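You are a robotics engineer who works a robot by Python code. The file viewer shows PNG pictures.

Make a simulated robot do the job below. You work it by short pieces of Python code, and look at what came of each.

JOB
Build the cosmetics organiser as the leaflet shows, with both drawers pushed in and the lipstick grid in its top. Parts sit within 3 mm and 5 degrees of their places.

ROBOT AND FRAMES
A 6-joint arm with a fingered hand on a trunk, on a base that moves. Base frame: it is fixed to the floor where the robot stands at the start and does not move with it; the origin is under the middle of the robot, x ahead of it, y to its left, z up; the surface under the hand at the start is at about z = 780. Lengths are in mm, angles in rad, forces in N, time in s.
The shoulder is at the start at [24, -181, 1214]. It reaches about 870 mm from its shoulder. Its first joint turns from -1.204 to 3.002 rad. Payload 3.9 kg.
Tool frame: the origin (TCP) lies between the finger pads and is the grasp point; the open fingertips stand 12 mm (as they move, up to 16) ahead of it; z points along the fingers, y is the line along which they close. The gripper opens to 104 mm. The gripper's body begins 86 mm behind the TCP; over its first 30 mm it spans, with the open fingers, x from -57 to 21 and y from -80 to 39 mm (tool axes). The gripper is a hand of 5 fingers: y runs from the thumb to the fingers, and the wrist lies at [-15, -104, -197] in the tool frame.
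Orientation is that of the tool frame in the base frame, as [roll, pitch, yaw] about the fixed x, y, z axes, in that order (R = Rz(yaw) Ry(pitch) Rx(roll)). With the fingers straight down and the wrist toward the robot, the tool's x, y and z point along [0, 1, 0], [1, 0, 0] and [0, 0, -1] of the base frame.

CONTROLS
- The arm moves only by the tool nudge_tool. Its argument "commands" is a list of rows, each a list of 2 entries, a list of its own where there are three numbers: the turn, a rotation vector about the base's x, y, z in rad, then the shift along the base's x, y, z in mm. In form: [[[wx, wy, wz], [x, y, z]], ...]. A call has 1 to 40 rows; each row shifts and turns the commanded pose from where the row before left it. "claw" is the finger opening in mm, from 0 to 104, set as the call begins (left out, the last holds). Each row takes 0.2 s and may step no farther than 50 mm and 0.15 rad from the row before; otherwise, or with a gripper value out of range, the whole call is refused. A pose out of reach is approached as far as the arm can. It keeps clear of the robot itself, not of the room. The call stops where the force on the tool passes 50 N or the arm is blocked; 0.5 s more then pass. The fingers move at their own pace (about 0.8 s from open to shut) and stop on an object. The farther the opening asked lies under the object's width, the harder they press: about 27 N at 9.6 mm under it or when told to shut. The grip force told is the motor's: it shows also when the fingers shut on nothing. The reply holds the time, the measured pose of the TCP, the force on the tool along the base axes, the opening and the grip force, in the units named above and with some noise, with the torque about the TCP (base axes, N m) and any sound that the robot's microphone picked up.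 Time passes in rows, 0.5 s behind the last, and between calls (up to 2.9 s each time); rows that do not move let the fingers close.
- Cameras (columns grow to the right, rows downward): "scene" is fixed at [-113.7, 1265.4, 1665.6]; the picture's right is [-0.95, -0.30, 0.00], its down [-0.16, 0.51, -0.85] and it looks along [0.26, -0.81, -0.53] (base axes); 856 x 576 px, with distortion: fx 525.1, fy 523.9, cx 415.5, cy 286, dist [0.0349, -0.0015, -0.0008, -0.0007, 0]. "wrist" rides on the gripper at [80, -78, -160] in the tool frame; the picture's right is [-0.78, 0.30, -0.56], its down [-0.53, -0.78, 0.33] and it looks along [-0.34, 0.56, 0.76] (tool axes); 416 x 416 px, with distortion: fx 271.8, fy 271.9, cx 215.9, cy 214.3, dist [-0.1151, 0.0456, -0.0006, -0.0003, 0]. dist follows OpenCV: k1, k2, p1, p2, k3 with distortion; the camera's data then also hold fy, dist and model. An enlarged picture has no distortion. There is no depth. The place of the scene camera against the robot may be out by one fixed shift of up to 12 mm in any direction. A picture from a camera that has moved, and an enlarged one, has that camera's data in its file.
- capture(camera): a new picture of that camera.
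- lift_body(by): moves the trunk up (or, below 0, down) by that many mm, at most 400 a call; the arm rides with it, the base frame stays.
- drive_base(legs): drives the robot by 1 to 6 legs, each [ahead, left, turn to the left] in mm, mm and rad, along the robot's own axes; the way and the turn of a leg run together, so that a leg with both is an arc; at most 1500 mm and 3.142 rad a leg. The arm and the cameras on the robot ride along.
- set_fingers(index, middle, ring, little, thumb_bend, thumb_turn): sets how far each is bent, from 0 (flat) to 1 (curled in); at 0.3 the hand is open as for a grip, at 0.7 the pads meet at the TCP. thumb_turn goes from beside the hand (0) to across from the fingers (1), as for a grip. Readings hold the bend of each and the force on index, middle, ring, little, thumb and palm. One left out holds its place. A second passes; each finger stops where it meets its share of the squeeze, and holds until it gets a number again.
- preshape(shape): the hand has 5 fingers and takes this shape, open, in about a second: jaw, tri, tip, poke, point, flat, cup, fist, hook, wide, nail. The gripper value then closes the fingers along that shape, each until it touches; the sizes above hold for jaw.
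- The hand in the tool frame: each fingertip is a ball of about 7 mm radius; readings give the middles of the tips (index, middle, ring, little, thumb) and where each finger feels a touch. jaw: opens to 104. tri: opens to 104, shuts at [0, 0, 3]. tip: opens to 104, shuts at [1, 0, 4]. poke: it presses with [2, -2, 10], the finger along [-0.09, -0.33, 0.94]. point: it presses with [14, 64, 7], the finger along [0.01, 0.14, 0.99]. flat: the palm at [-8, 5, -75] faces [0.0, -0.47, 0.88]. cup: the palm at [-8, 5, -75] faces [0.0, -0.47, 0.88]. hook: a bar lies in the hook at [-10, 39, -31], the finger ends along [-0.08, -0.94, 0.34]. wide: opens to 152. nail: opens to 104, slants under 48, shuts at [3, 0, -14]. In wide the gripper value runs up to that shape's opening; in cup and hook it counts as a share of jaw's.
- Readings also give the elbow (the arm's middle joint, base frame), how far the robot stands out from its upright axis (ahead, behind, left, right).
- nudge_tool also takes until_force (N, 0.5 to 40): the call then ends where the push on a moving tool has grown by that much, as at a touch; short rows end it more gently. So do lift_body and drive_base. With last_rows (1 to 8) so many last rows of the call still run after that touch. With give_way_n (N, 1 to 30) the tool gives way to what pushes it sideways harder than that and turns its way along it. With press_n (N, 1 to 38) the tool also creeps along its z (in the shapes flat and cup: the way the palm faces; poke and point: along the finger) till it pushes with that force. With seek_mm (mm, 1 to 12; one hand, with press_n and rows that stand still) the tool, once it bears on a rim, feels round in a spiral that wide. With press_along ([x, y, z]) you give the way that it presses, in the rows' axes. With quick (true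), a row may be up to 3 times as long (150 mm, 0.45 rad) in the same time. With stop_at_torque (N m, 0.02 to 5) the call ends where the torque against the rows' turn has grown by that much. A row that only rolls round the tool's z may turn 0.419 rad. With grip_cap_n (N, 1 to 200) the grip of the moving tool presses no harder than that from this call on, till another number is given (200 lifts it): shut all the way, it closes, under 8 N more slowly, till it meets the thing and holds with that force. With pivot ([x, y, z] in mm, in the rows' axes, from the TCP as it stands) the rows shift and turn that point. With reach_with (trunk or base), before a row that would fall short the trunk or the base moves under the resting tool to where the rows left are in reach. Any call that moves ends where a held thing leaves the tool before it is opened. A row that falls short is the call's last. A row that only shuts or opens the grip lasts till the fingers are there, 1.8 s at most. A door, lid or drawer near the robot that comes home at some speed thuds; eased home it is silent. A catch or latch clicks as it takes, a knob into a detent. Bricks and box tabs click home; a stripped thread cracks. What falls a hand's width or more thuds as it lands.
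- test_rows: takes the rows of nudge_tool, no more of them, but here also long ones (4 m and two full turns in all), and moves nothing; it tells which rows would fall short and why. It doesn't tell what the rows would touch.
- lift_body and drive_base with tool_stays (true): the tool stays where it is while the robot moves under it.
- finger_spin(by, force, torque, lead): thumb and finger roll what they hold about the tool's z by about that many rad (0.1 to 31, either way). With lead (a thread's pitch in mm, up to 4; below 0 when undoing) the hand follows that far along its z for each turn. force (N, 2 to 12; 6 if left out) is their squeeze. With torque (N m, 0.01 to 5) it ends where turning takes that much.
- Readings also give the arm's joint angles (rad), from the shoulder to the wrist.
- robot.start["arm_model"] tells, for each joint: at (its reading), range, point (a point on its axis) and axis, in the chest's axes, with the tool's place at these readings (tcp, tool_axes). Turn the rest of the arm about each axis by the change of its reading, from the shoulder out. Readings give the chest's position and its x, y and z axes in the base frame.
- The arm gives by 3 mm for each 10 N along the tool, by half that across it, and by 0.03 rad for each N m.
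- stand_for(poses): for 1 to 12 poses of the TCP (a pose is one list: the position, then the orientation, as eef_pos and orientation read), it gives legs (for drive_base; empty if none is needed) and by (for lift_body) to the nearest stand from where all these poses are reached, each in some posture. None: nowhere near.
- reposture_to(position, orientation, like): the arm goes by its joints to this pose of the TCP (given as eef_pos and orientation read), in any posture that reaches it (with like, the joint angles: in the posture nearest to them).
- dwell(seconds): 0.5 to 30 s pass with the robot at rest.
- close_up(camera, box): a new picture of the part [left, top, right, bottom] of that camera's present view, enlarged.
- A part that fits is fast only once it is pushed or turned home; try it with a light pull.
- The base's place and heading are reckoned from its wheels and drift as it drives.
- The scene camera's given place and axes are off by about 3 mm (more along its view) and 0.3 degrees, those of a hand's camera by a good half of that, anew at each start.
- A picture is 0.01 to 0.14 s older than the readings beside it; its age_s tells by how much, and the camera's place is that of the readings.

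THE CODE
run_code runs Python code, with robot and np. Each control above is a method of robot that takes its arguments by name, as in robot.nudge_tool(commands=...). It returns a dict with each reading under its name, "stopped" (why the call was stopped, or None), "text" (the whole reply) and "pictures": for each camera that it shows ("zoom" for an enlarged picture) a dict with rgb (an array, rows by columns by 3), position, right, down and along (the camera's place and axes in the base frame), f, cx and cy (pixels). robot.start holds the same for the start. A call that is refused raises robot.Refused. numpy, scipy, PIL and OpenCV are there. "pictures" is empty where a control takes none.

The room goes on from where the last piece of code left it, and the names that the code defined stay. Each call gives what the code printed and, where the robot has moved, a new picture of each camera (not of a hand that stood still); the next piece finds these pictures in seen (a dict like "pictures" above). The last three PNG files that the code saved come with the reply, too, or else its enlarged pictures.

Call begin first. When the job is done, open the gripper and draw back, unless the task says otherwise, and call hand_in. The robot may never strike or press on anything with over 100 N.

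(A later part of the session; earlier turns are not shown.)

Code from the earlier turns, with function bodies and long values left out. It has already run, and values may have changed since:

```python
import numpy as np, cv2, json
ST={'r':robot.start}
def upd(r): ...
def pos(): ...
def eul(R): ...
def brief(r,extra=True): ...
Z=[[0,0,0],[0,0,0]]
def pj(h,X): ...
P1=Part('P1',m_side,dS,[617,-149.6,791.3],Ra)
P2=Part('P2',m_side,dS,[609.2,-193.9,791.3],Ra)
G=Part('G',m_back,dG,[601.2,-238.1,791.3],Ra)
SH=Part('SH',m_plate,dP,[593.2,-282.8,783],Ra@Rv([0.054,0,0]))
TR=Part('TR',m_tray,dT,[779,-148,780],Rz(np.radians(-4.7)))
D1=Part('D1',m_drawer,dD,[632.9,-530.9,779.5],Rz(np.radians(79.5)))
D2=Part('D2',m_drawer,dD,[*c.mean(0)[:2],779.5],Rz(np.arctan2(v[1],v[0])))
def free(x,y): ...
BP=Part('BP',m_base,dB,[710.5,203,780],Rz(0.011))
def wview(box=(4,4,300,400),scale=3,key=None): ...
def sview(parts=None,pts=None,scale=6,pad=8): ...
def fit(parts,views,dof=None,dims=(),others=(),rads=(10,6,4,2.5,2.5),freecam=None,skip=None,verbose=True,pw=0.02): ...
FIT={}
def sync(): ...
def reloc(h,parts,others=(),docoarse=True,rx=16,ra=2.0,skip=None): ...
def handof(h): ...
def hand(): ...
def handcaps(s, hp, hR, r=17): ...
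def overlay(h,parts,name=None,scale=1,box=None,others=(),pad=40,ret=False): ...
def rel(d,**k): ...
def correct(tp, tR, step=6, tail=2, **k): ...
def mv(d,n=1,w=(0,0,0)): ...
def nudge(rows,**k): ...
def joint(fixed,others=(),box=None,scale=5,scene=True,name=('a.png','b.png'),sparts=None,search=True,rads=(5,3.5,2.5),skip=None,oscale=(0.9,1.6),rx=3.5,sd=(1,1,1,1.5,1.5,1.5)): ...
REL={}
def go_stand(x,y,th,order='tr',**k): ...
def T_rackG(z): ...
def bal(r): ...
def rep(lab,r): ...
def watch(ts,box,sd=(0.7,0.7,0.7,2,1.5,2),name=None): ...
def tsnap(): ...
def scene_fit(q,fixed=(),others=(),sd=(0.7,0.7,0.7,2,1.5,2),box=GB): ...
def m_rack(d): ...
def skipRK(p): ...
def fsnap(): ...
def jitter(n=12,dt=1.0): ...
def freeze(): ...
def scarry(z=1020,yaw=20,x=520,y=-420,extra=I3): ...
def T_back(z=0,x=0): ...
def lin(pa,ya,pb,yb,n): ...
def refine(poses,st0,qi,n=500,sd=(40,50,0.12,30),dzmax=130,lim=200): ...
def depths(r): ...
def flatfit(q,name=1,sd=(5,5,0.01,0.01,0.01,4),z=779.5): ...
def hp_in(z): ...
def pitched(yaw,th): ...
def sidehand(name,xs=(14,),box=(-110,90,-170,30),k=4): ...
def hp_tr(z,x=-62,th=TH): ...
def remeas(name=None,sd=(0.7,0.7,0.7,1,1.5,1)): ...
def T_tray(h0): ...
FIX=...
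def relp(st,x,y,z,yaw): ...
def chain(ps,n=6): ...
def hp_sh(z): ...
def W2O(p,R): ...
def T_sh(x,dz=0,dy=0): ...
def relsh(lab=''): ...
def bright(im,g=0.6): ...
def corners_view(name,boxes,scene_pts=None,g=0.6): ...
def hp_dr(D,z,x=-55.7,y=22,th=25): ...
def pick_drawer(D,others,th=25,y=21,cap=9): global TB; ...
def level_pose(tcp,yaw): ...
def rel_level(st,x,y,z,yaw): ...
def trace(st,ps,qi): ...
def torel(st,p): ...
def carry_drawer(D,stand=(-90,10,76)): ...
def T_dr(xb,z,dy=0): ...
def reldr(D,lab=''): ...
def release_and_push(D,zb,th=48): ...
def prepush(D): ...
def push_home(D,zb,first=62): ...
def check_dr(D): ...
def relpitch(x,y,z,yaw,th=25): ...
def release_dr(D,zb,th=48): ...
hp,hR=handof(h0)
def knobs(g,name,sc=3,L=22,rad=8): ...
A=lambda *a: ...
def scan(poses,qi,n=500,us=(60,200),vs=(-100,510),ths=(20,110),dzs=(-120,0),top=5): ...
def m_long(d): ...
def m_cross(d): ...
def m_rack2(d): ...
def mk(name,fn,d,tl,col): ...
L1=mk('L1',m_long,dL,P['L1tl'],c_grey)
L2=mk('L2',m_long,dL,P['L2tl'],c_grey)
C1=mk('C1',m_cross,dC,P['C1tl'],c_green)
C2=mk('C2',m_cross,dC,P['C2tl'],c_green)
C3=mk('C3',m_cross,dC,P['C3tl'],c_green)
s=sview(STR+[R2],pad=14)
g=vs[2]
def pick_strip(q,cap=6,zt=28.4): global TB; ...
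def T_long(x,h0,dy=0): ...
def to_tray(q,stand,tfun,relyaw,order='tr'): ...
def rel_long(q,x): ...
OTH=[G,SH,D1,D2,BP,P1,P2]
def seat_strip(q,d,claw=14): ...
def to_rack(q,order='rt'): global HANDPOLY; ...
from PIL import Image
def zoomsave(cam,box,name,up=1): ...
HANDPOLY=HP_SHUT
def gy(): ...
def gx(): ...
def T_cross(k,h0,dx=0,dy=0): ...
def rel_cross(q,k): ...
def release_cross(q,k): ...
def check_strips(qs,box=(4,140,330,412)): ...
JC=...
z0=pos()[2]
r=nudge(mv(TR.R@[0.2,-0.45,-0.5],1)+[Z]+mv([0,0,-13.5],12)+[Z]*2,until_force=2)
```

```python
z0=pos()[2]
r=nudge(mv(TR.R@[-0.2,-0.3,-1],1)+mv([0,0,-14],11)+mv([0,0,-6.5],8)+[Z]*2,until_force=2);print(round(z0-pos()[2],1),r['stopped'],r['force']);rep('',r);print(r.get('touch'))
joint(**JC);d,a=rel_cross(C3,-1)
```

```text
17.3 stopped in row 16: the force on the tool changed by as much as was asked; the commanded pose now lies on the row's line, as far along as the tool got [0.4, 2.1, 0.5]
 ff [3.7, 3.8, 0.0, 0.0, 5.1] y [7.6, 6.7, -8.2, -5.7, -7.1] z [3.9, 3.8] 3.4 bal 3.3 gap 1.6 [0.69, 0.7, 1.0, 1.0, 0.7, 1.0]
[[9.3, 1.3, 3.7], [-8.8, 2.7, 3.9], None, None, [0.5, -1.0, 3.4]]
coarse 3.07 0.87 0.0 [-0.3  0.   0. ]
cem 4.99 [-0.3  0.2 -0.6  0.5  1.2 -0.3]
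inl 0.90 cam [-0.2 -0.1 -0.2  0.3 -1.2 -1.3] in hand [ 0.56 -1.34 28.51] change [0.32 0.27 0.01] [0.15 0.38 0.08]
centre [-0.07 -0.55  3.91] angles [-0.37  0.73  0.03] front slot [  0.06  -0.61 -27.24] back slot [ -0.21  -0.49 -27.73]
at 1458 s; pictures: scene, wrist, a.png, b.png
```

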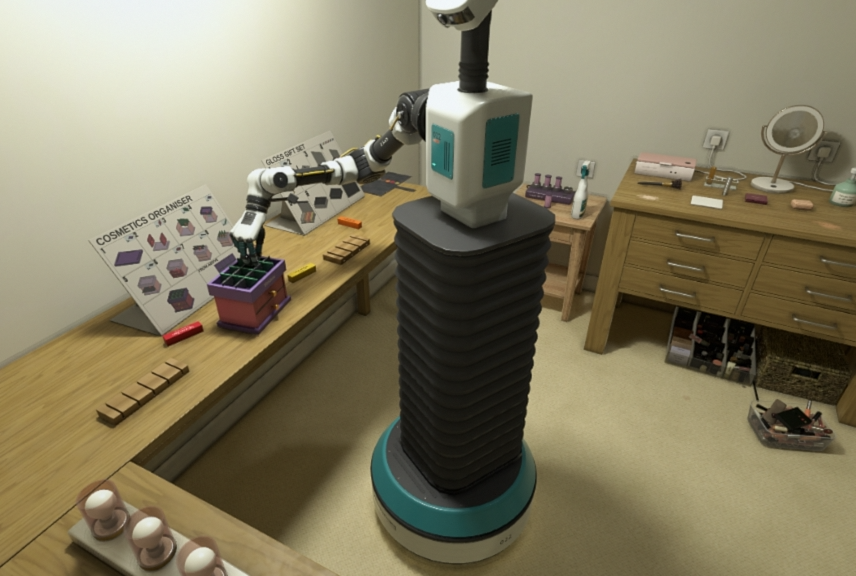

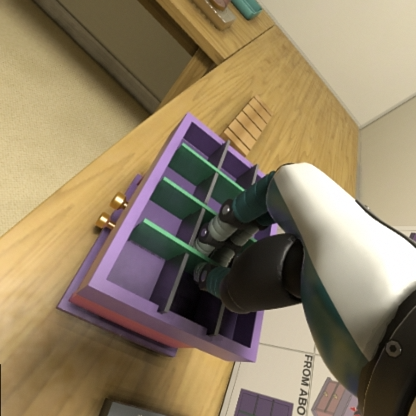

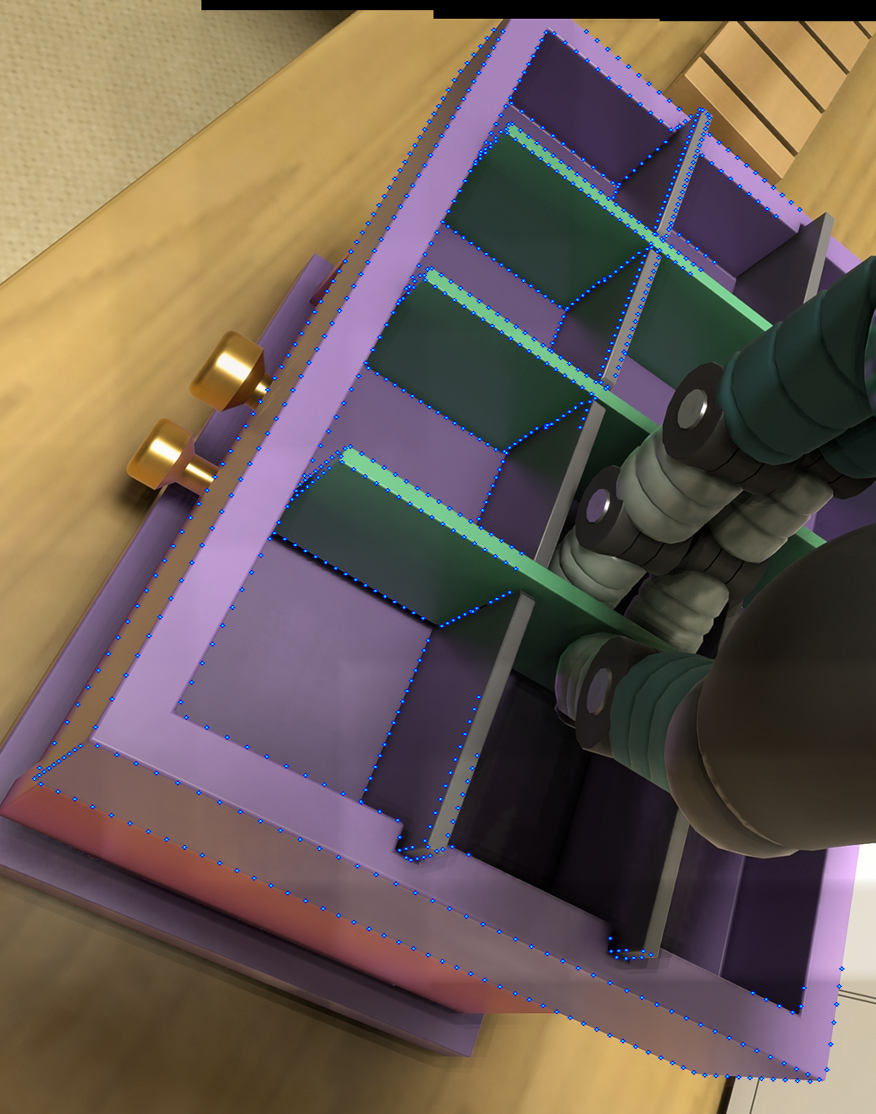

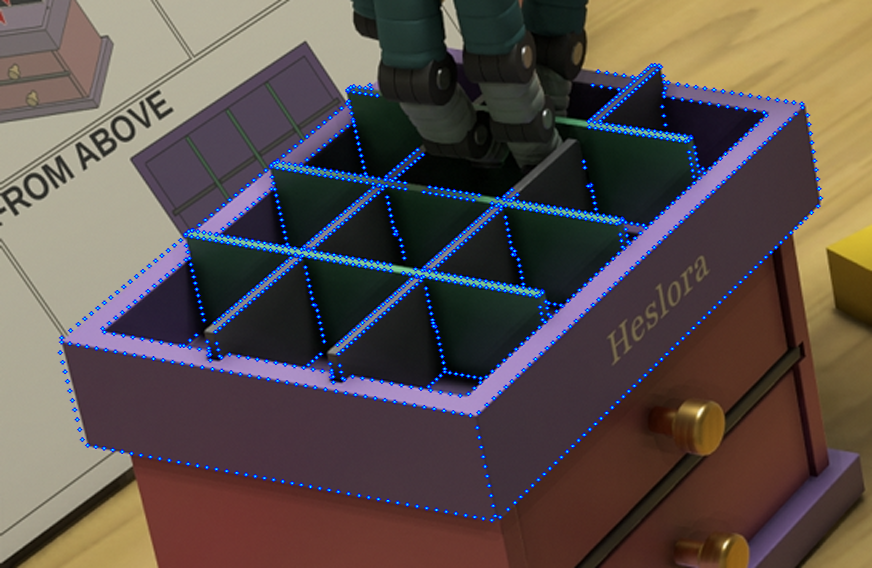

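```python
r=nudge(mv(TR.R@[0.05,0.7,0],1)+[Z]*3);print(r['force'],r.get('mean force'))
z0=pos()[2]
r=nudge(mv([0,0,-5.5],8)+[Z]*2,until_force=2.2);print(round(z0-pos()[2],1),r['stopped'],r['force']);rep('',r)
joint(**JC);d,a=rel_cross(C3,-1)
```

```text
[-0.1, 0.8, -0.1] [0.24, 1.19, -0.54]
3.2 stopped in row 9: the force on the tool changed by as much as was asked; the commanded pose now lies on the row's line, as far along as the tool got [0.6, -0.2, 2.7]
 ff [3.2, 3.3, 0.0, 0.0, 6.4] y [7.6, 6.7, -8.2, -5.7, -7.1] z [3.9, 3.8] 3.4 bal 2.8 gap 1.6 [0.69, 0.7, 1.0, 1.0, 0.7, 1.0]
coarse 3.11 0.86 0.0 [1.8 0.4 0. ]
cem 4.69 [-0.3 -0.6 -0.3  0.1  1.1 -0.3]
inl 0.93 cam [ 0.1  0.4 -0.7  0.3  0.9 -0.8] in hand [ 0.61 -2.09 28.27] change [ 0.04 -0.75 -0.25] [ 1.28  0.06 -0.21]
centre [-0.28 -0.59 -0.28] angles [-1.56  0.78  0.19] front slot [ -0.14  -0.7  -31.42] back slot [ -0.41  -0.48 -31.95]
at 1461 s; pictures: scene, wrist, a.png, b.png
```

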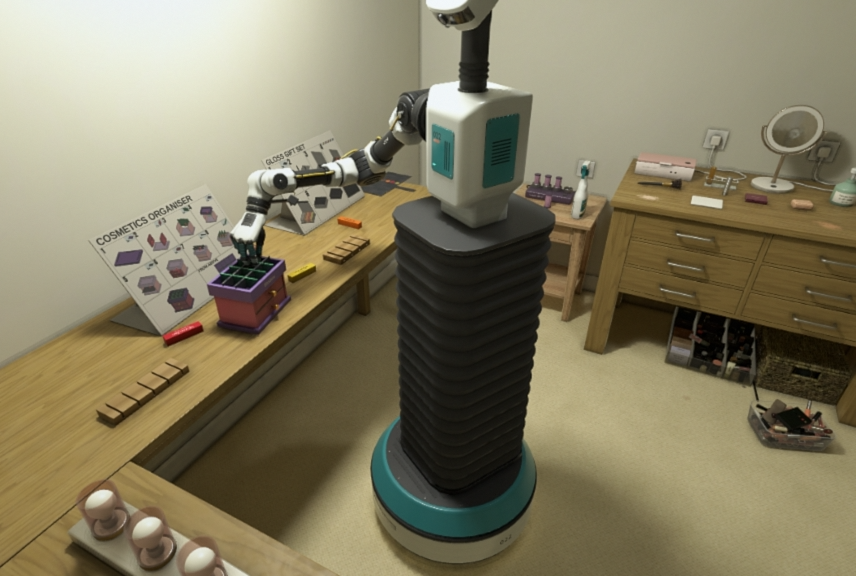

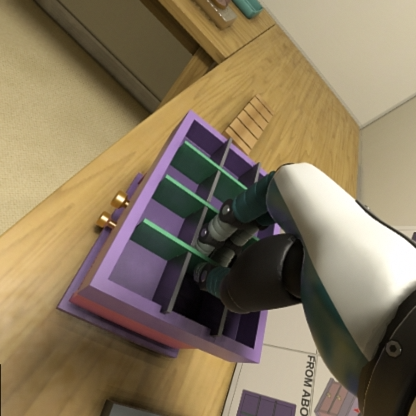

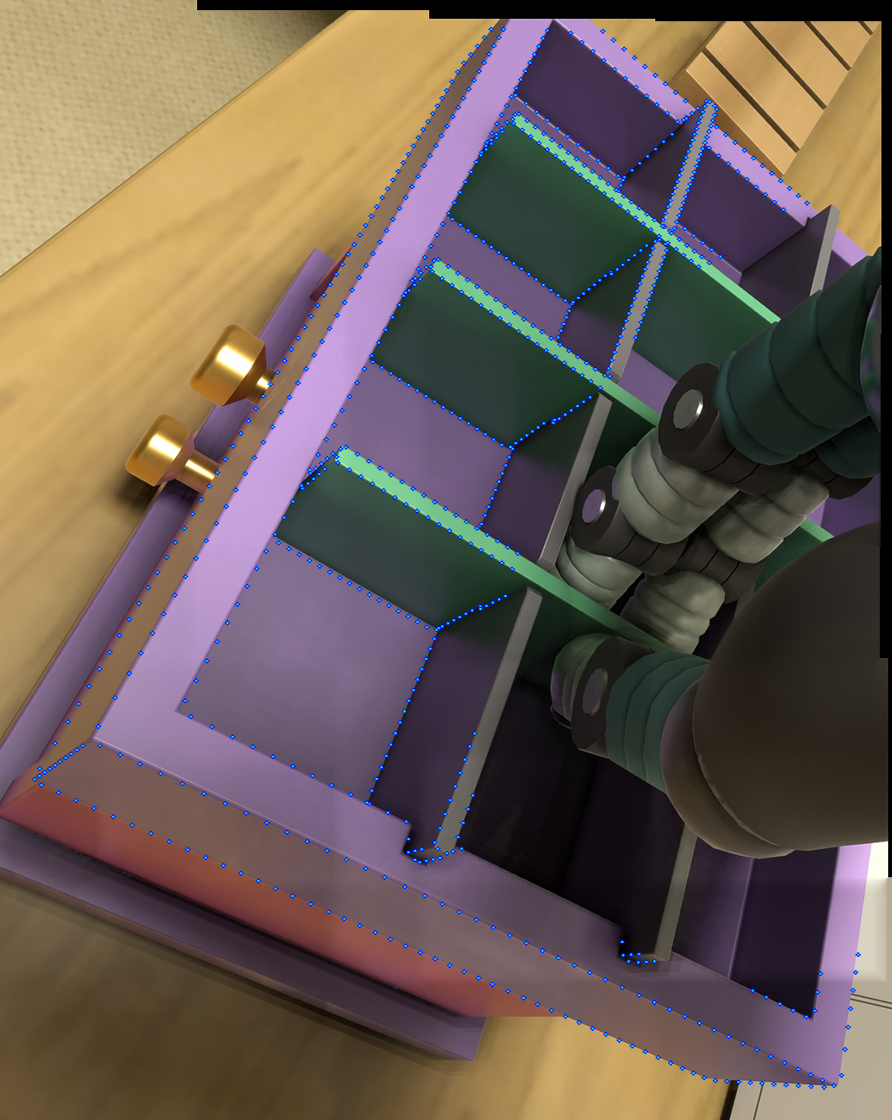

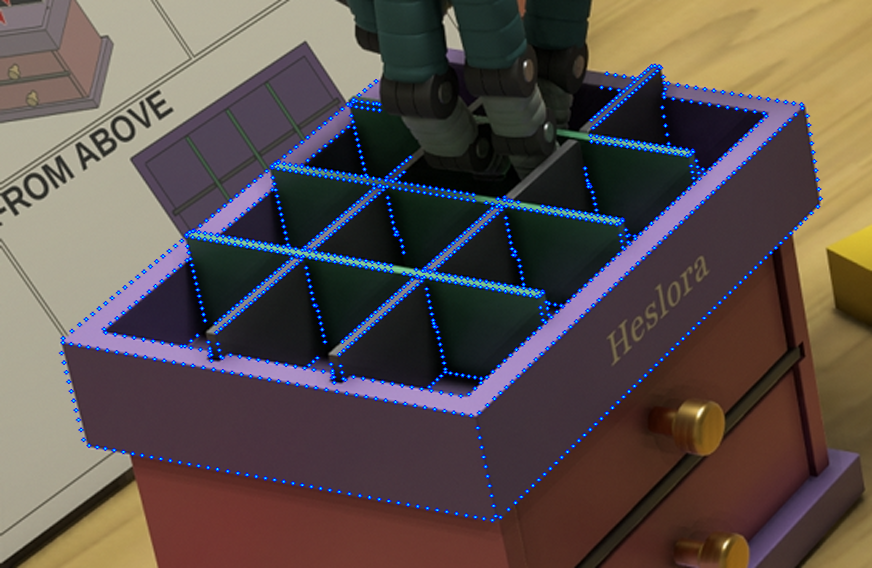

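```python
release_cross(C3,-1)
check_strips([L1,L2,C1,C2,C3],box=(20,110,290,390))
print({k:(v[0].round(1),np.degrees(eul(v[1])).round(1)) for k,v in REL.items()})
```

```text
open ff [0.1, 0.0, 0.0, 0.0, 0.1] y [12.3, 11.3, -6.3, -7.6, -12.8] z [3.7, 4.0] 3.0 bal 0.9 gap 8.7 [0.65, 0.66, 0.96, 0.96, 0.66, 1.0]
[[8.7, 12.3, 3.7], [-8.1, 11.3, 4.0], [-25.2, -6.3, -55.9], [-36.2, -7.6, -61.8], [-0.2, -12.8, 3.0]] [0.8, -0.2, -0.5]
None
coarse 2.8 1.22 -0.09999999999999998 [1. 2. 0.]
fit n 298 med 0.32 inl 0.81
   cam 0 [ 0.38  1.33 -1.87 -2.18 -1.07 -0.2 ]
reloc: moved [0.4 1.2 0.3] TR [709.9 128.2 886.4] [ 0.12  0.07 -5.2 ]
inl 0.945382323733863
L1 [-19.51  -0.79  10.86] [ -0.01  -0.06 -89.84]
L2 [19.65 -1.01 10.67] [ -0.11  -0.18 -89.86]
C1 [-0.3  40.11 10.96] [-0.31 -0.04  0.04]
C2 [-0.47 -0.95 11.05] [-0.2  -0.07  0.29]
C3 [  0.17 -42.03  11.09] [-0.24 -0.05 -0.09]
{'P2': (array([ 0. , 77.5, 14.3]), array([0., 0., 0.])), 'P1': (array([  0. , -77.5,  14.3]), array([  0.,   0., 180.])), 'G': (array([56.7,  0. , 14.3]), array([  0.,   0., -90.])), 'TR': (array([ -0.1,  -0.1, 104.4]), array([0., 0., 0.])), 'SH': (array([53.2,  0.3, 58.5]), array([-90.,   0.,  90.])), 'D2': (array([-2.5, -0.2, 14.2]), array([0., 0., 0.])), 'D1': (array([-2.3,  0. , 60.7]), array([0., 0., 0.])), 'L2': (array([ 19.5,  -1.1, 115.1]), array([ -0.1,  -0.2, -89.9])), 'L1': (array([-19.6,  -0.9, 115.3]), array([ -0. ,  -0.1, -89.8])), 'C1': (array([ -0.4,  40. , 115.4]), array([-0.3, -0. ,  0. ])), 'C2': (array([ -0.6,  -1. , 115.4]), array([-0.2, -0.1,  0.3])), 'C3': (array([  0.1, -42.1, 115.5]), array([-0.2, -0. , -0.1]))}
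at 1466 s; pictures: scene, wrist, a.png, b.png
```

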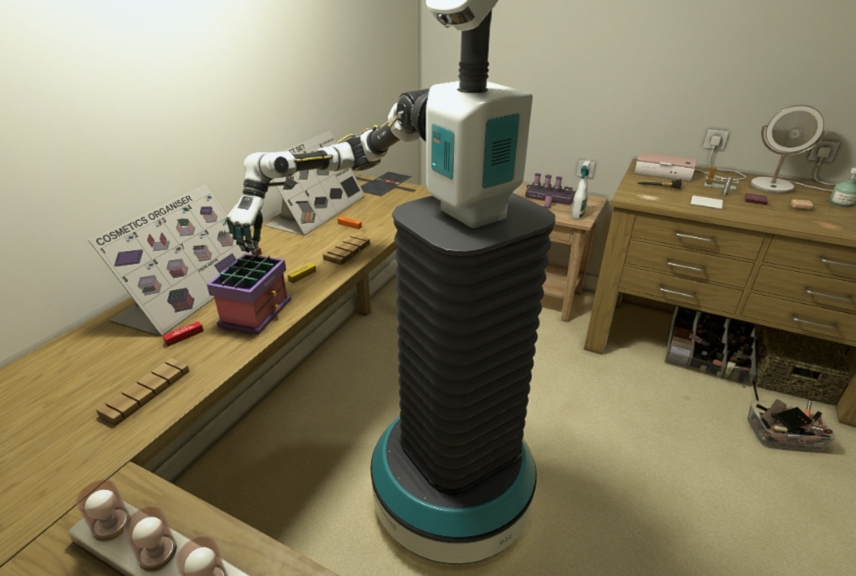

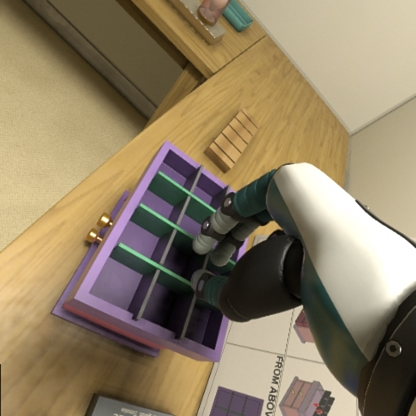

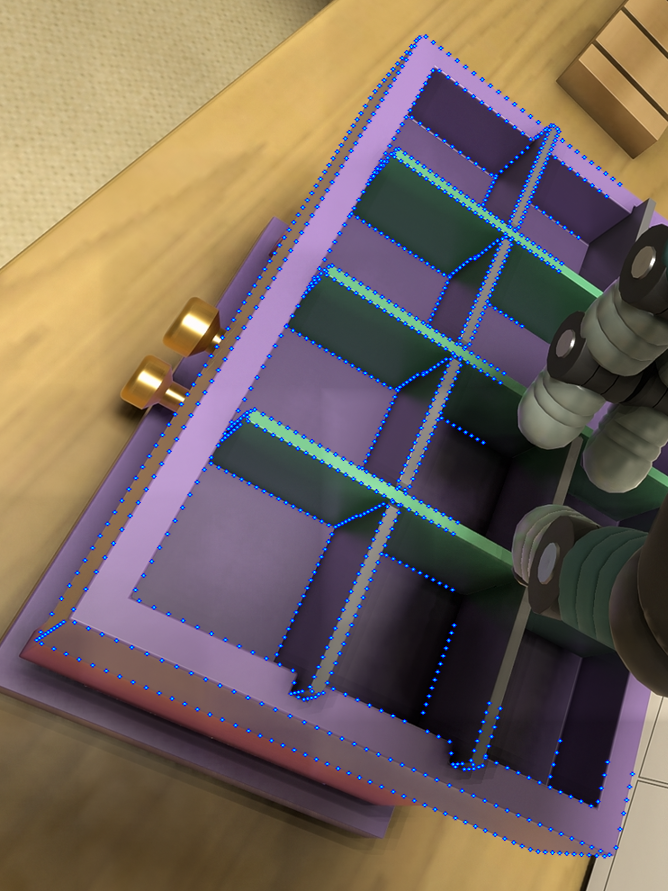

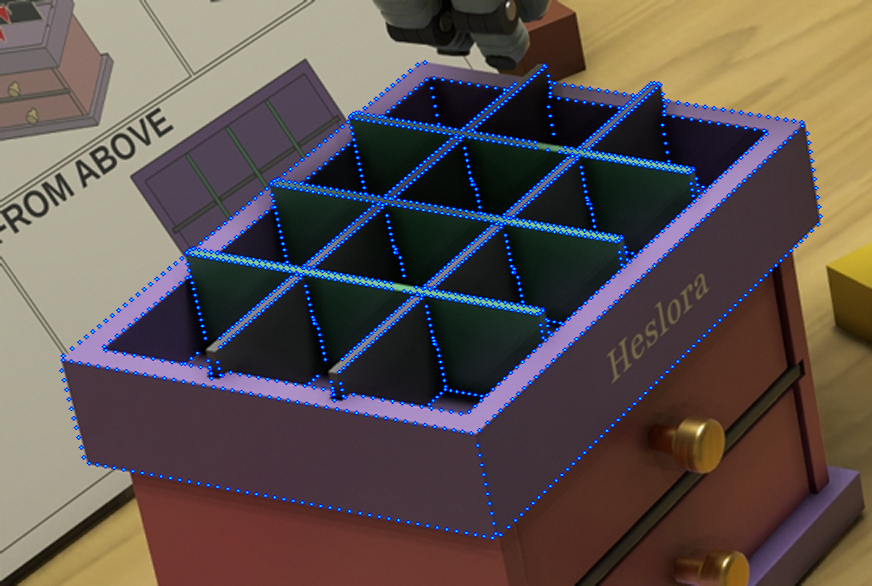

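```python
rel(np.array([0,0,40.]),step=11)
scarry(z=1030,yaw=10,x=430,y=-430)
upd(robot.dwell(seconds=0.5));brief(ST['r'])
zoomsave('scene',(190,240,310,340),'a.png')
zoomsave('scene',(85,180,255,340),'b.png')
s=sview(FIX,pad=10);hp,hR=hand();handcaps(s,hp,hR)
allq=[BP,P1,P2,G,TR,SH,D1,D2,L1,L2,C1,C2,C3]
g=fit([BP,P1,P2,TR],[s],dof={'-':''},others=[q for q in allq if q not in (BP,P1,P2,TR)],freecam=(4,0.3),rads=(6,4,3),verbose=False)[0];print(FIT['inl'])
overlay(g,allq,'c.png',1.6)
```

```text
path margin 0.47 err 67.9 dq 0.42 sig 11 [-0.44   1.632  0.     2.046  1.133 -0.568  0.522]
Traceback (most recent call last):
  File "code250", line 2, in <module>
    scarry(z=1030,yaw=10,x=430,y=-430)
    ~~~~~~^^^^^^^^^^^^^^^^^^^^^^^^^^^^
  File "code98", line 3, in scarry
    p,R=relpose(x,y,z,yaw);return sgoto(p,R@extra,true=False,step=14,astep=0.06)
                                  ~~~~~^^^^^^^^^^^^^^^^^^^^^^^^^^^^^^^^^^^^^^^^^
  File "code41", line 25, in sgoto
    if not ok: checkpath(p1,R1,verbose=True);raise RuntimeError('path not feasible')
                                             ^^^^^^^^^^^^^^^^^^^^^^^^^^^^^^^^^^^^^^^
RuntimeError: path not feasible
at 1467 s; pictures: scene, wrist
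```

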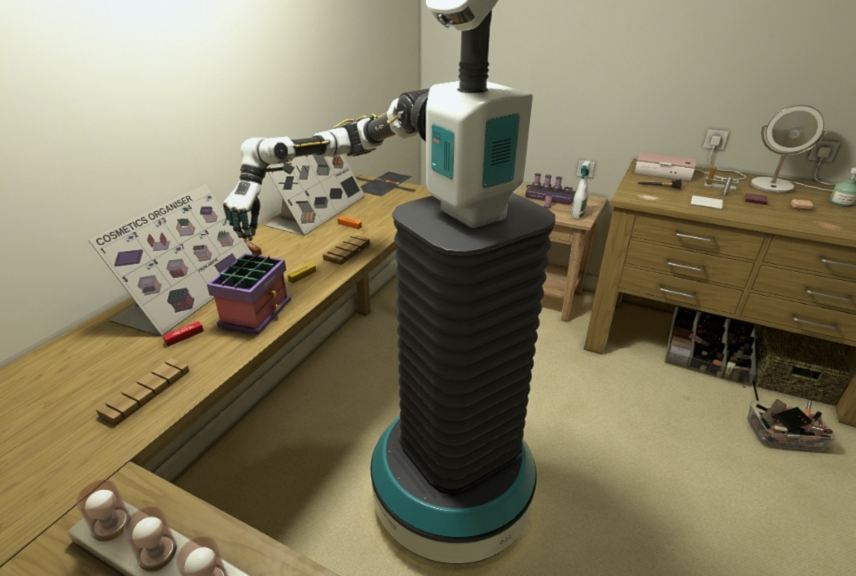

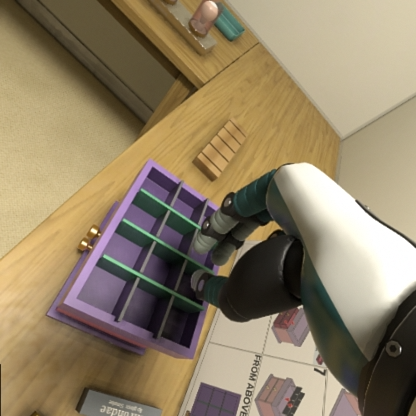

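```python
scarry(z=1005,yaw=20,x=480,y=-400)
go_stand(-60,400,22,'tr',until_force=10);sync()
brief(ST['r'])
zoomsave('scene',(190,240,310,340),'a.png')
zoomsave('scene',(85,180,255,340),'b.png')
s=sview(FIX,pad=10);hp,hR=hand();handcaps(s,hp,hR)
allq=[BP,P1,P2,G,TR,SH,D1,D2,L1,L2,C1,C2,C3]
g=fit([BP,P1,P2,TR],[s],dof={'-':''},others=[q for q in allq if q not in (BP,P1,P2,TR)],freecam=(12,0.6),rads=(14,8,4,3),verbose=False)[0];print(FIT['inl'])
overlay(g,allq,'c.png',1.4)
```

```text
t 1481.5 pos [ 536.8  147.8 1003.9] ori [-179.9    0.1  126.5] F [0.1, -0.4, 0.0] M [0.02, -0.02, -0.03] gap 8.7 gf 0.1 stop None
   q [0.213, 0.815, 0.0, 1.843, 0.956, -1.323, -0.126] base [-40.0, 389.6, 0.296] ff [0.0, 0.1, 0.0, 0.1, 0.1, 0.1] chest [-65.1, 377.9, 1326.4]
t 1481.5 pos [ 536.8  147.8 1003.9] ori [-179.9    0.1  126.5] F [0.1, -0.4, 0.0] M [0.02, -0.02, -0.03] gap 8.7 gf 0.1 stop None
   q [0.213, 0.815, 0.0, 1.843, 0.956, -1.323, -0.126] base [-40.0, 389.6, 0.296] ff [0.0, 0.1, 0.0, 0.1, 0.1, 0.1] chest [-65.1, 377.9, 1326.4]
0.9039179104477612
at 1482 s; pictures: scene, wrist, a.png, b.png, c.png
```

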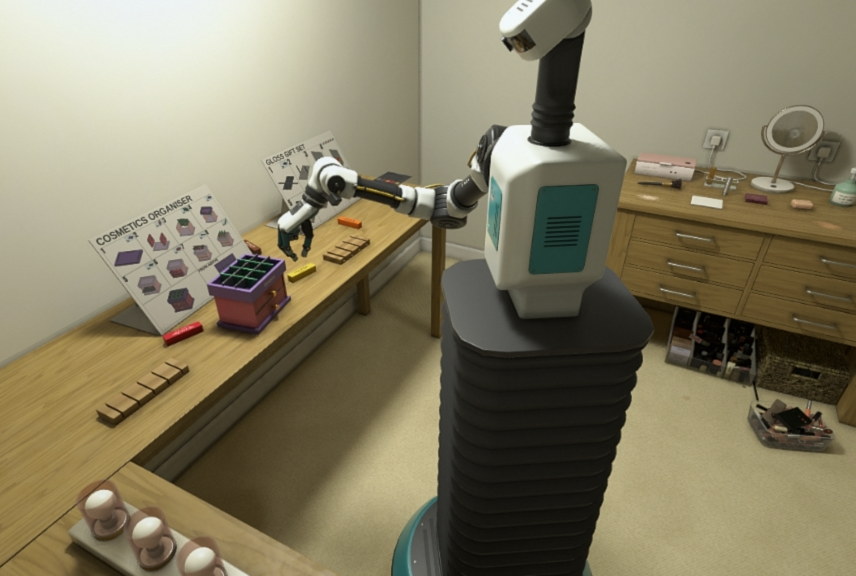

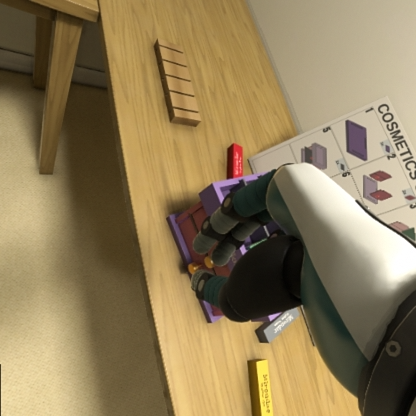

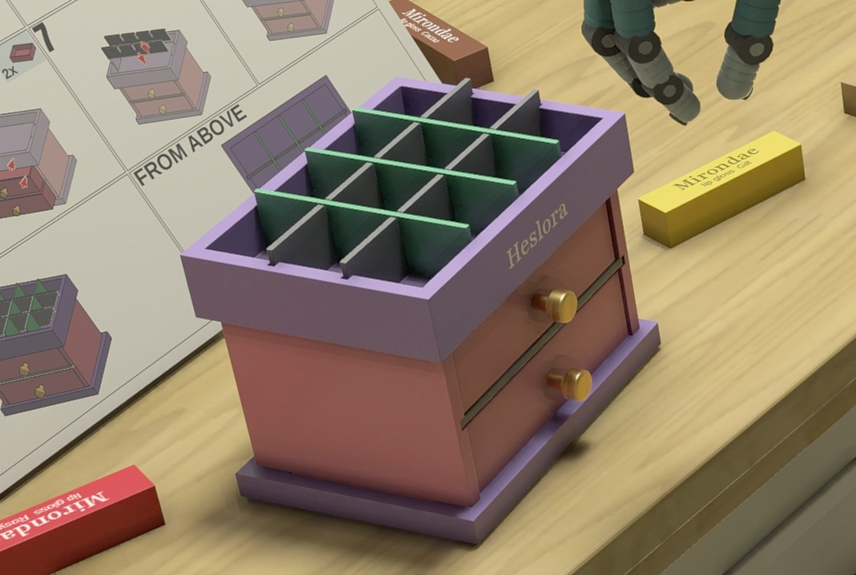

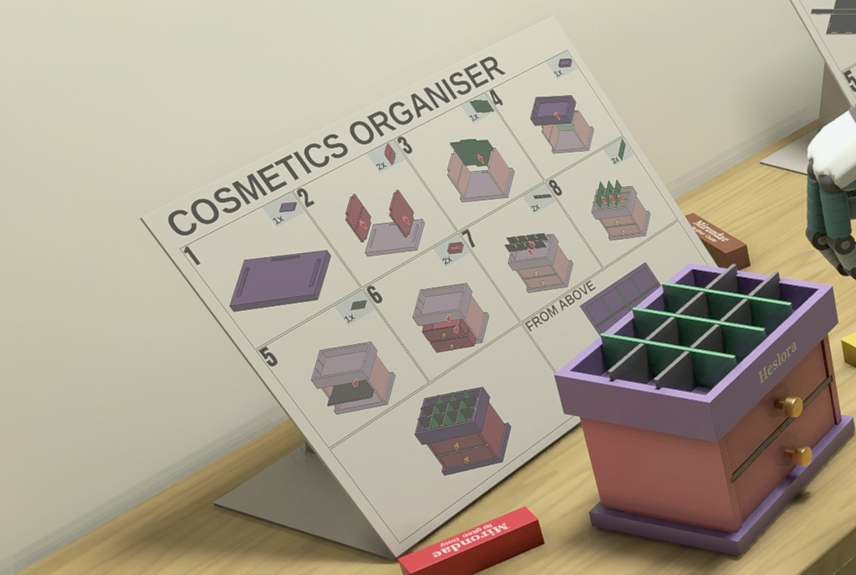

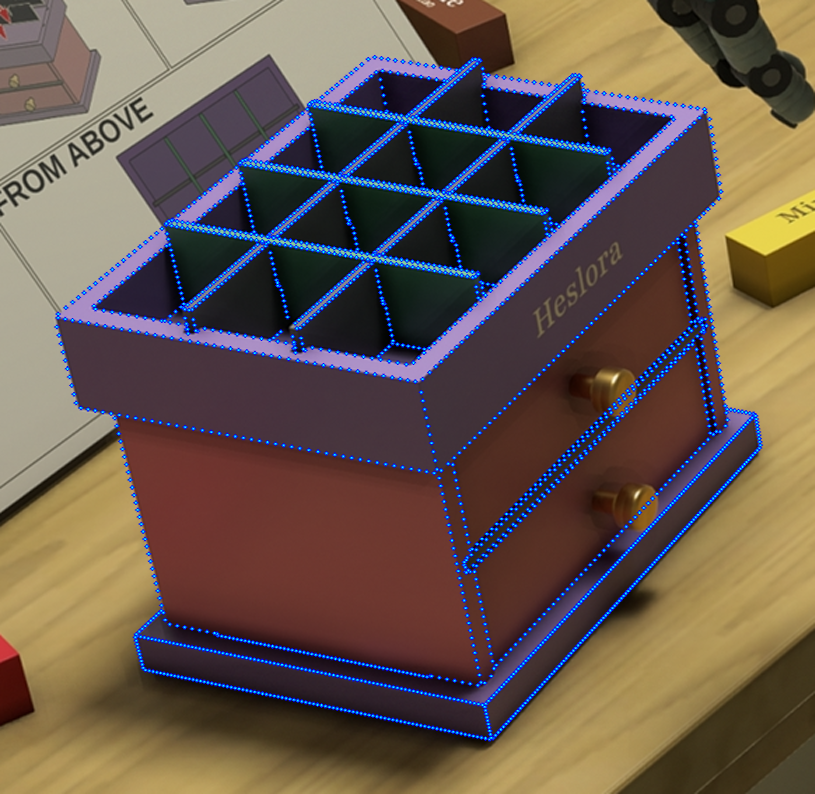

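```python
r=upd(robot.drive_base(legs=[[0,0,-0.22]],until_force=10));brief(r)
r=nudge([Z]*5,claw=80,grip_cap_n=200);brief(r,False);sync()
h=wview((60,60,330,300),4)
hold=HANDPOLY
fx=[BP,P1,P2,TR,L1,L2,C1,C2,C3]
reloc(h,fx,others=[G,SH,D1,D2],rx=20,ra=2);overlay(h,allq,'a.png',1.2)
knobs(h,'b.png')
```

```text
t 1483.8 pos [ 471.9   31.2 1003.7] ori [-179.9    0.1  114.1] F [-0.5, 0.3, 0.0] M [0.0, -0.04, -0.02] gap 8.7 gf 0.1 stop None
   q [0.213, 0.815, 0.0, 1.843, 0.956, -1.323, -0.126] base [-38.6, 392.4, 0.076] ff [0.0, 0.0, 0.0, 0.1, 0.0, 0.1] chest [-67.5, 385.1, 1327.0]
t 1486.2 pos [ 471.6   31.2 1004. ] ori [-179.9    0.1  114.1] F [0.6, 0.9, -0.6] M [0.01, -0.02, 0.01] gap 79.9 gf 0.1 stop None
coarse 3.14 0.82 0.0 [1. 3. 0.]
fit n 1317 med 0.24 inl 0.95
   cam 0 [ 1.09  1.82 -2.53 -1.92 -1.44 -2.35]
reloc: moved [-0.7  2.5  0.1] BP [709.2 131.1 782.1] [ 0.1   0.09 -5.06]
at 1486 s; pictures: scene, wrist, a.png, b.png
```

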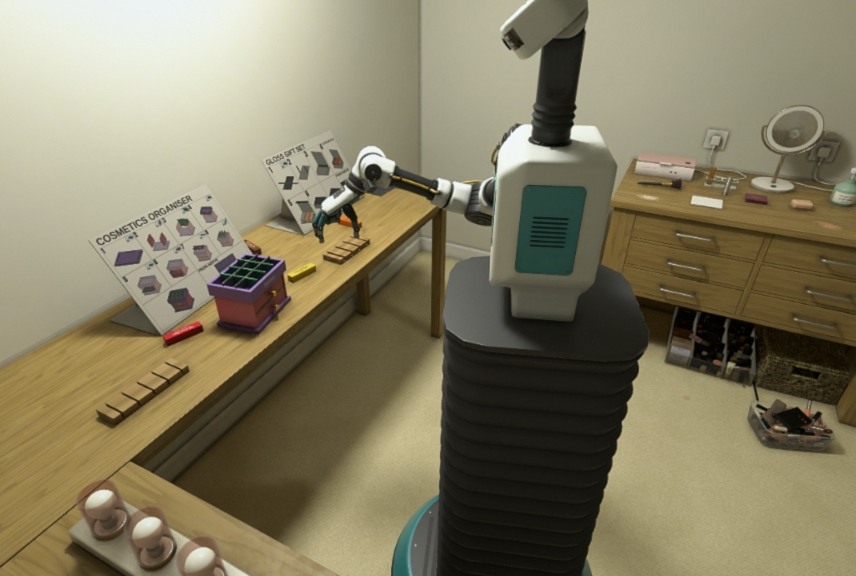

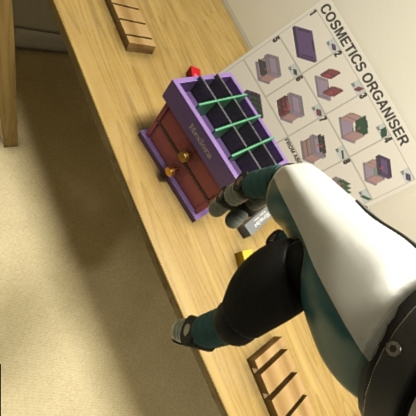

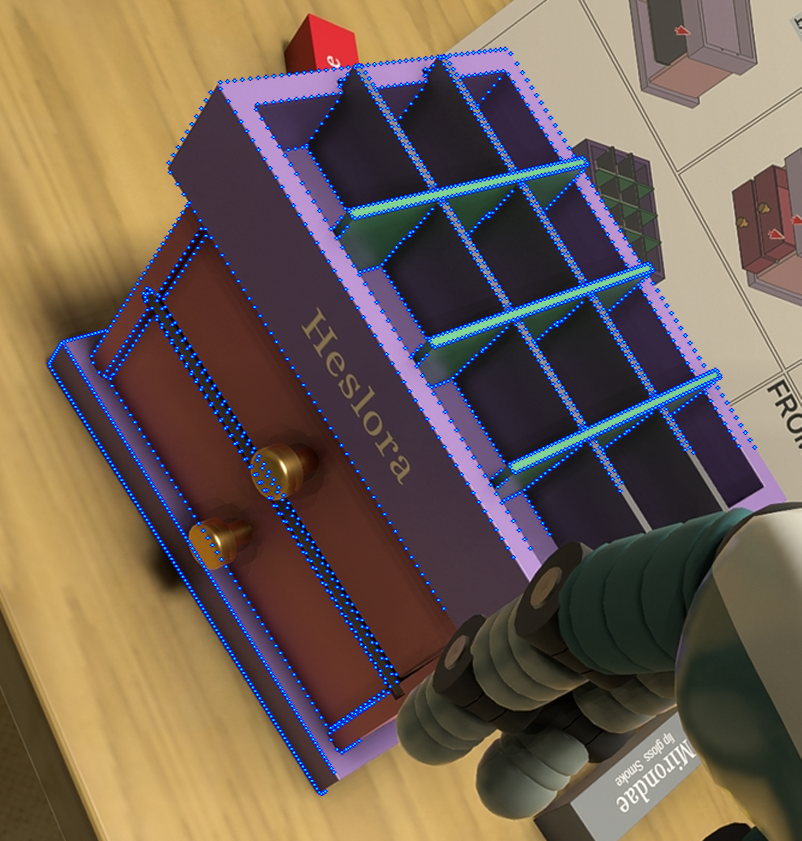

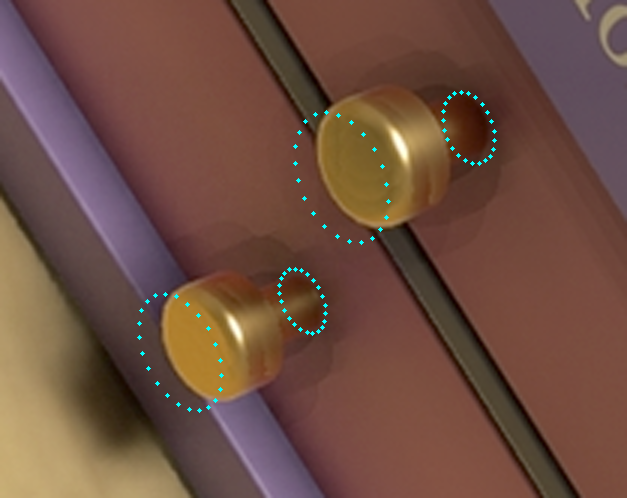

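```python
s=sview(FIX,pad=10);hp,hR=handof(h);handcaps(s,hp,hR)
vs=fit(fx+[SH,D1,D2],[h,s],dof={'D1':'xc','D2':'xc','SH':'xyz'},others=[G],freecam=[(3,3,1.5,2,2,10),(5,0.4)],rads=(8,5,3,2.5),verbose=False);print(FIT['inl'])
for D in (D1,D2): reldr(D,D.name)
print('shelf',(BP.R.T@(SH.p-BP.p)).round(1),'side panel',P1.d,'drawer',D1.d)
a=robot.start['pictures']['scene']['rgb'];b=robot.capture(camera='scene')['pictures']['scene']['rgb']
Image.fromarray(np.vstack([a,b])).save('a.png')
cr=lambda im: cv2.resize(im[160:440,80:430],None,fx=2.6,fy=2.6,interpolation=cv2.INTER_CUBIC)
Image.fromarray(np.vstack([cr(a),cr(b)])).save('b.png')
```

```text
0.9228707564026206
D1 centre [-3.79 -0.13 60.7 ] angles [-0.    0.    0.12] back left [51.66 71.99 60.7 ] right [ 51.97 -72.01  60.7 ]
D2 centre [-2.3  -0.18 14.2 ] angles [-0.    0.    0.02] back left [53.27 71.84 14.2 ] right [ 53.32 -72.16  14.2 ]
shelf [ 57.2 -11.5  54.4] side panel {'L': np.float64(119.59766569090039), 'H': np.float64(89.37679449183881), 't': np.float64(7.934836843846507), 'tl': np.float64(79.39557380852632), 'tt': np.float64(6.951430122555523), 'tb': 7, 'gd': np.float64(4.389437049012068), 'g0': np.float64(41.74694156372942), 'g1': np.float64(47.25492417248014)} drawer {'D': np.float64(111.17590866784688), 'W': np.float64(143.9491341500217), 'H': np.float64(39.774465579080314), 'w': np.float64(2.6202186613730647), 'fl': np.float64(3.04293149844144)}
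at 1486 s; pictures: a.png, b.png
```

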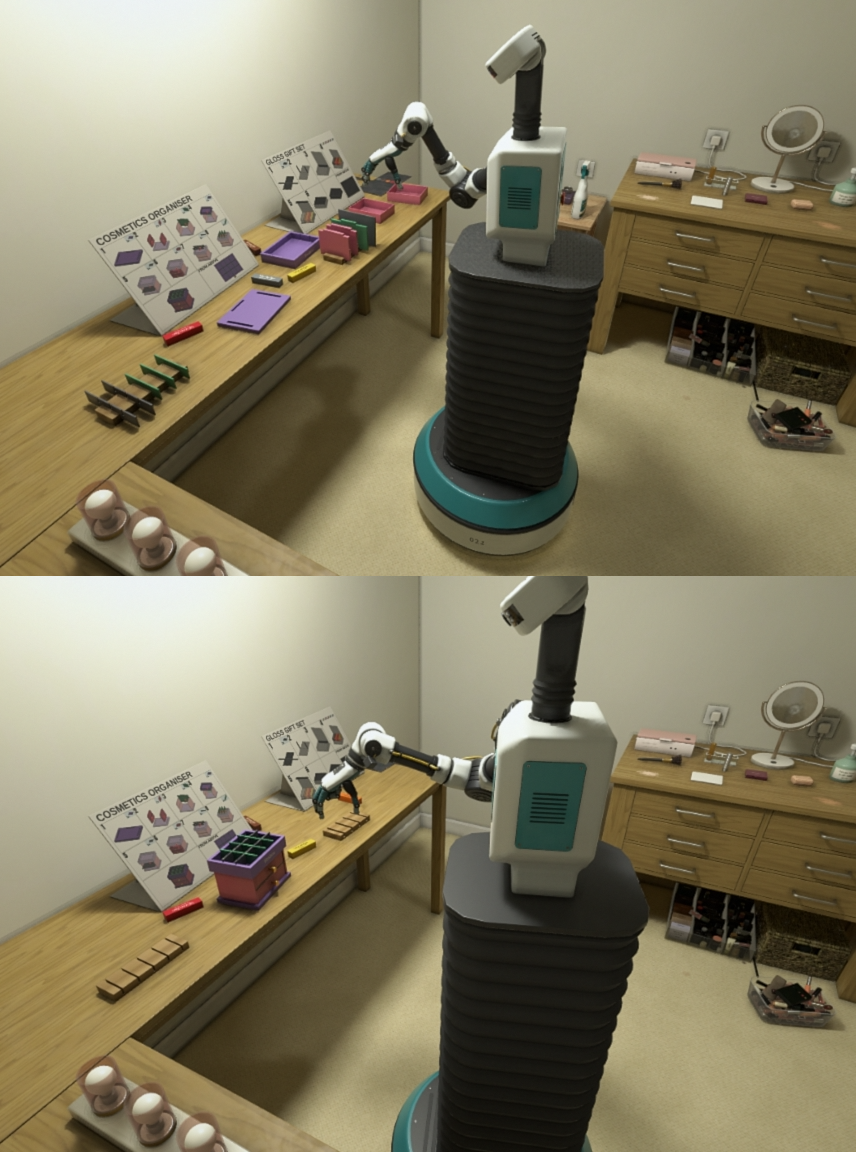

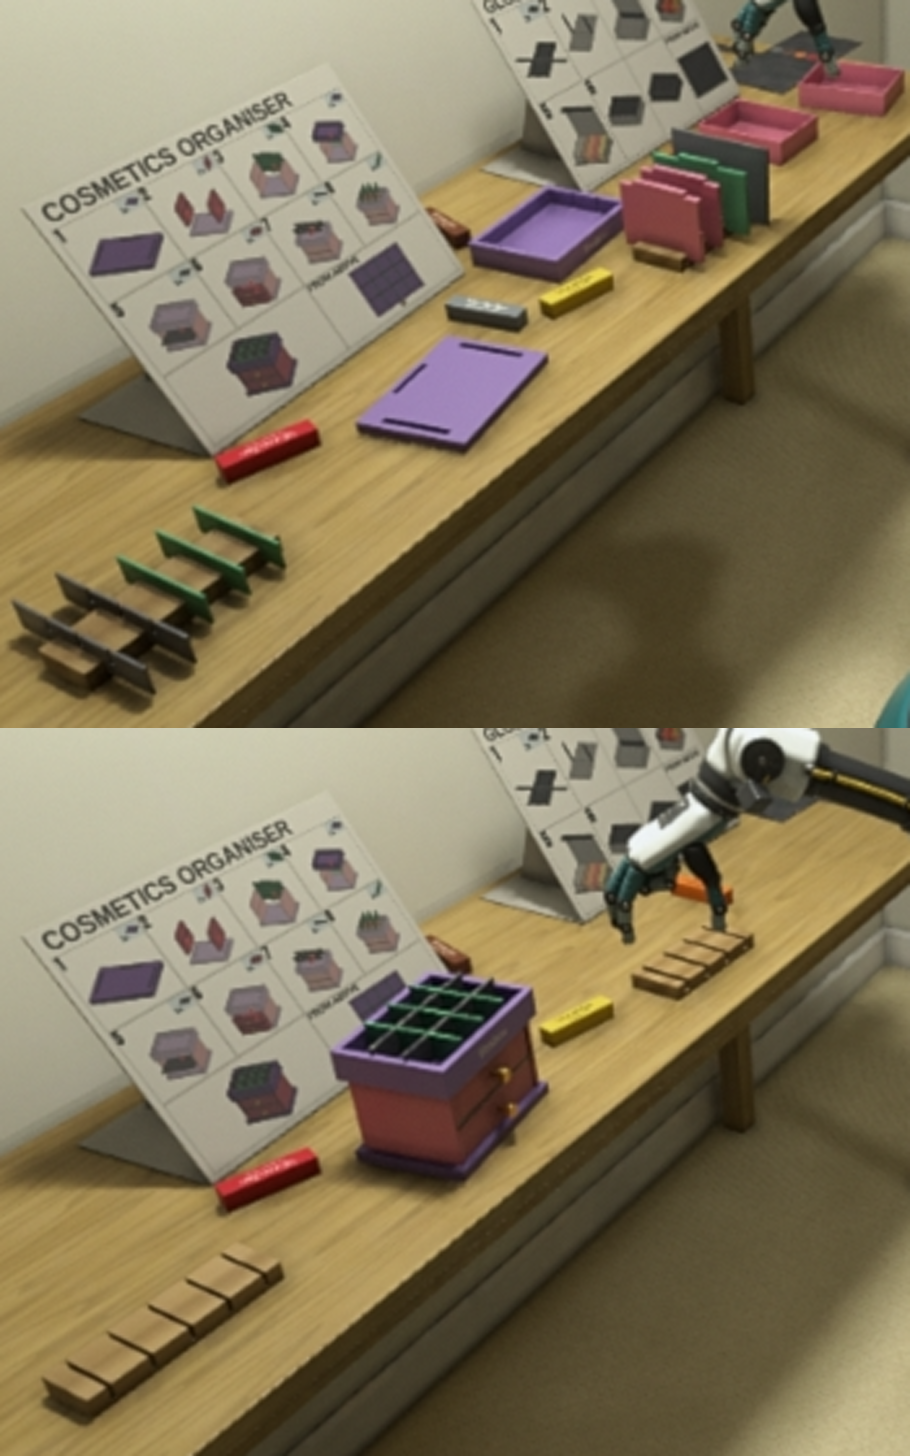

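```python
sync()
reloc(h,fx,others=[G,SH,D1,D2],rx=3,ra=0.5)
gs=fit([BP,P1,P2,TR],[s],dof={'-':''},others=[q for q in allq if q not in (BP,P1,P2,TR)],freecam=(12,0.6),rads=(14,8,4,3),verbose=False)[0]
print(SH.d, (BP.R.T@(SH.p-BP.p)).round(1))
def front(g,name,sc):
    im=bright(g['rgb'],0.6);U=[]
    for D in (D1,D2):
        a=np.linspace(0,2*np.pi,20)
        U.append(pj(g,D.p+np.stack([np.full(20,-55.6-19),8*np.cos(a),20+8*np.sin(a)],1)@D.R.T))
        U.append(pj(g,D.p+np.array([[-55.6,y,z] for y in(-72,72) for z in(0,13,26,39.8)])@D.R.T))
    U=np.vstack(U)
    S=pj(g,BP.p+np.array([[REL['SH'][0][0]-SH.d.get('H',113),y,58.5+z] for y in(-77,-40,0,40,77) for z in(-2.3,2.3)])@BP.R.T)
    A=np.vstack([U,S]);b=[max(0,int(A[:,0].min()-25)),max(0,int(A[:,1].min()-25)),int(A[:,0].max()+25),int(A[:,1].max()+25)]
    c=cv2.resize(im[b[1]:b[3],b[0]:b[2]],None,fx=sc,fy=sc,interpolation=cv2.INTER_CUBIC)
    for u in U: cv2.circle(c,tuple(np.int32((u-b[:2]+0.5)*sc)),2,(0,255,255),-1)
    for u in S: cv2.circle(c,tuple(np.int32((u-b[:2]+0.5)*sc)),2,(255,255,0),-1)
    Image.fromarray(c).save(name)
front(h,'a.png',2.2);front(gs,'b.png',2.8)
```

```text
coarse 3.25 2.23 0.0 [2. 1. 0.]
fit n 1317 med 0.24 inl 0.95
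   cam 0 [ 1.56  1.59 -2.53 -1.92 -1.44 -0.  ]
reloc: moved [ 0.  0. -0.] BP [709.2 131.1 782.1] [ 0.1   0.09 -5.06]
{'L': np.float64(153.32850313468376), 'H': np.float64(112.48876903453433), 't': np.float64(4.091460056305555)} [53.2  0.3 58.5]
at 1486 s; pictures: a.png, b.png
```

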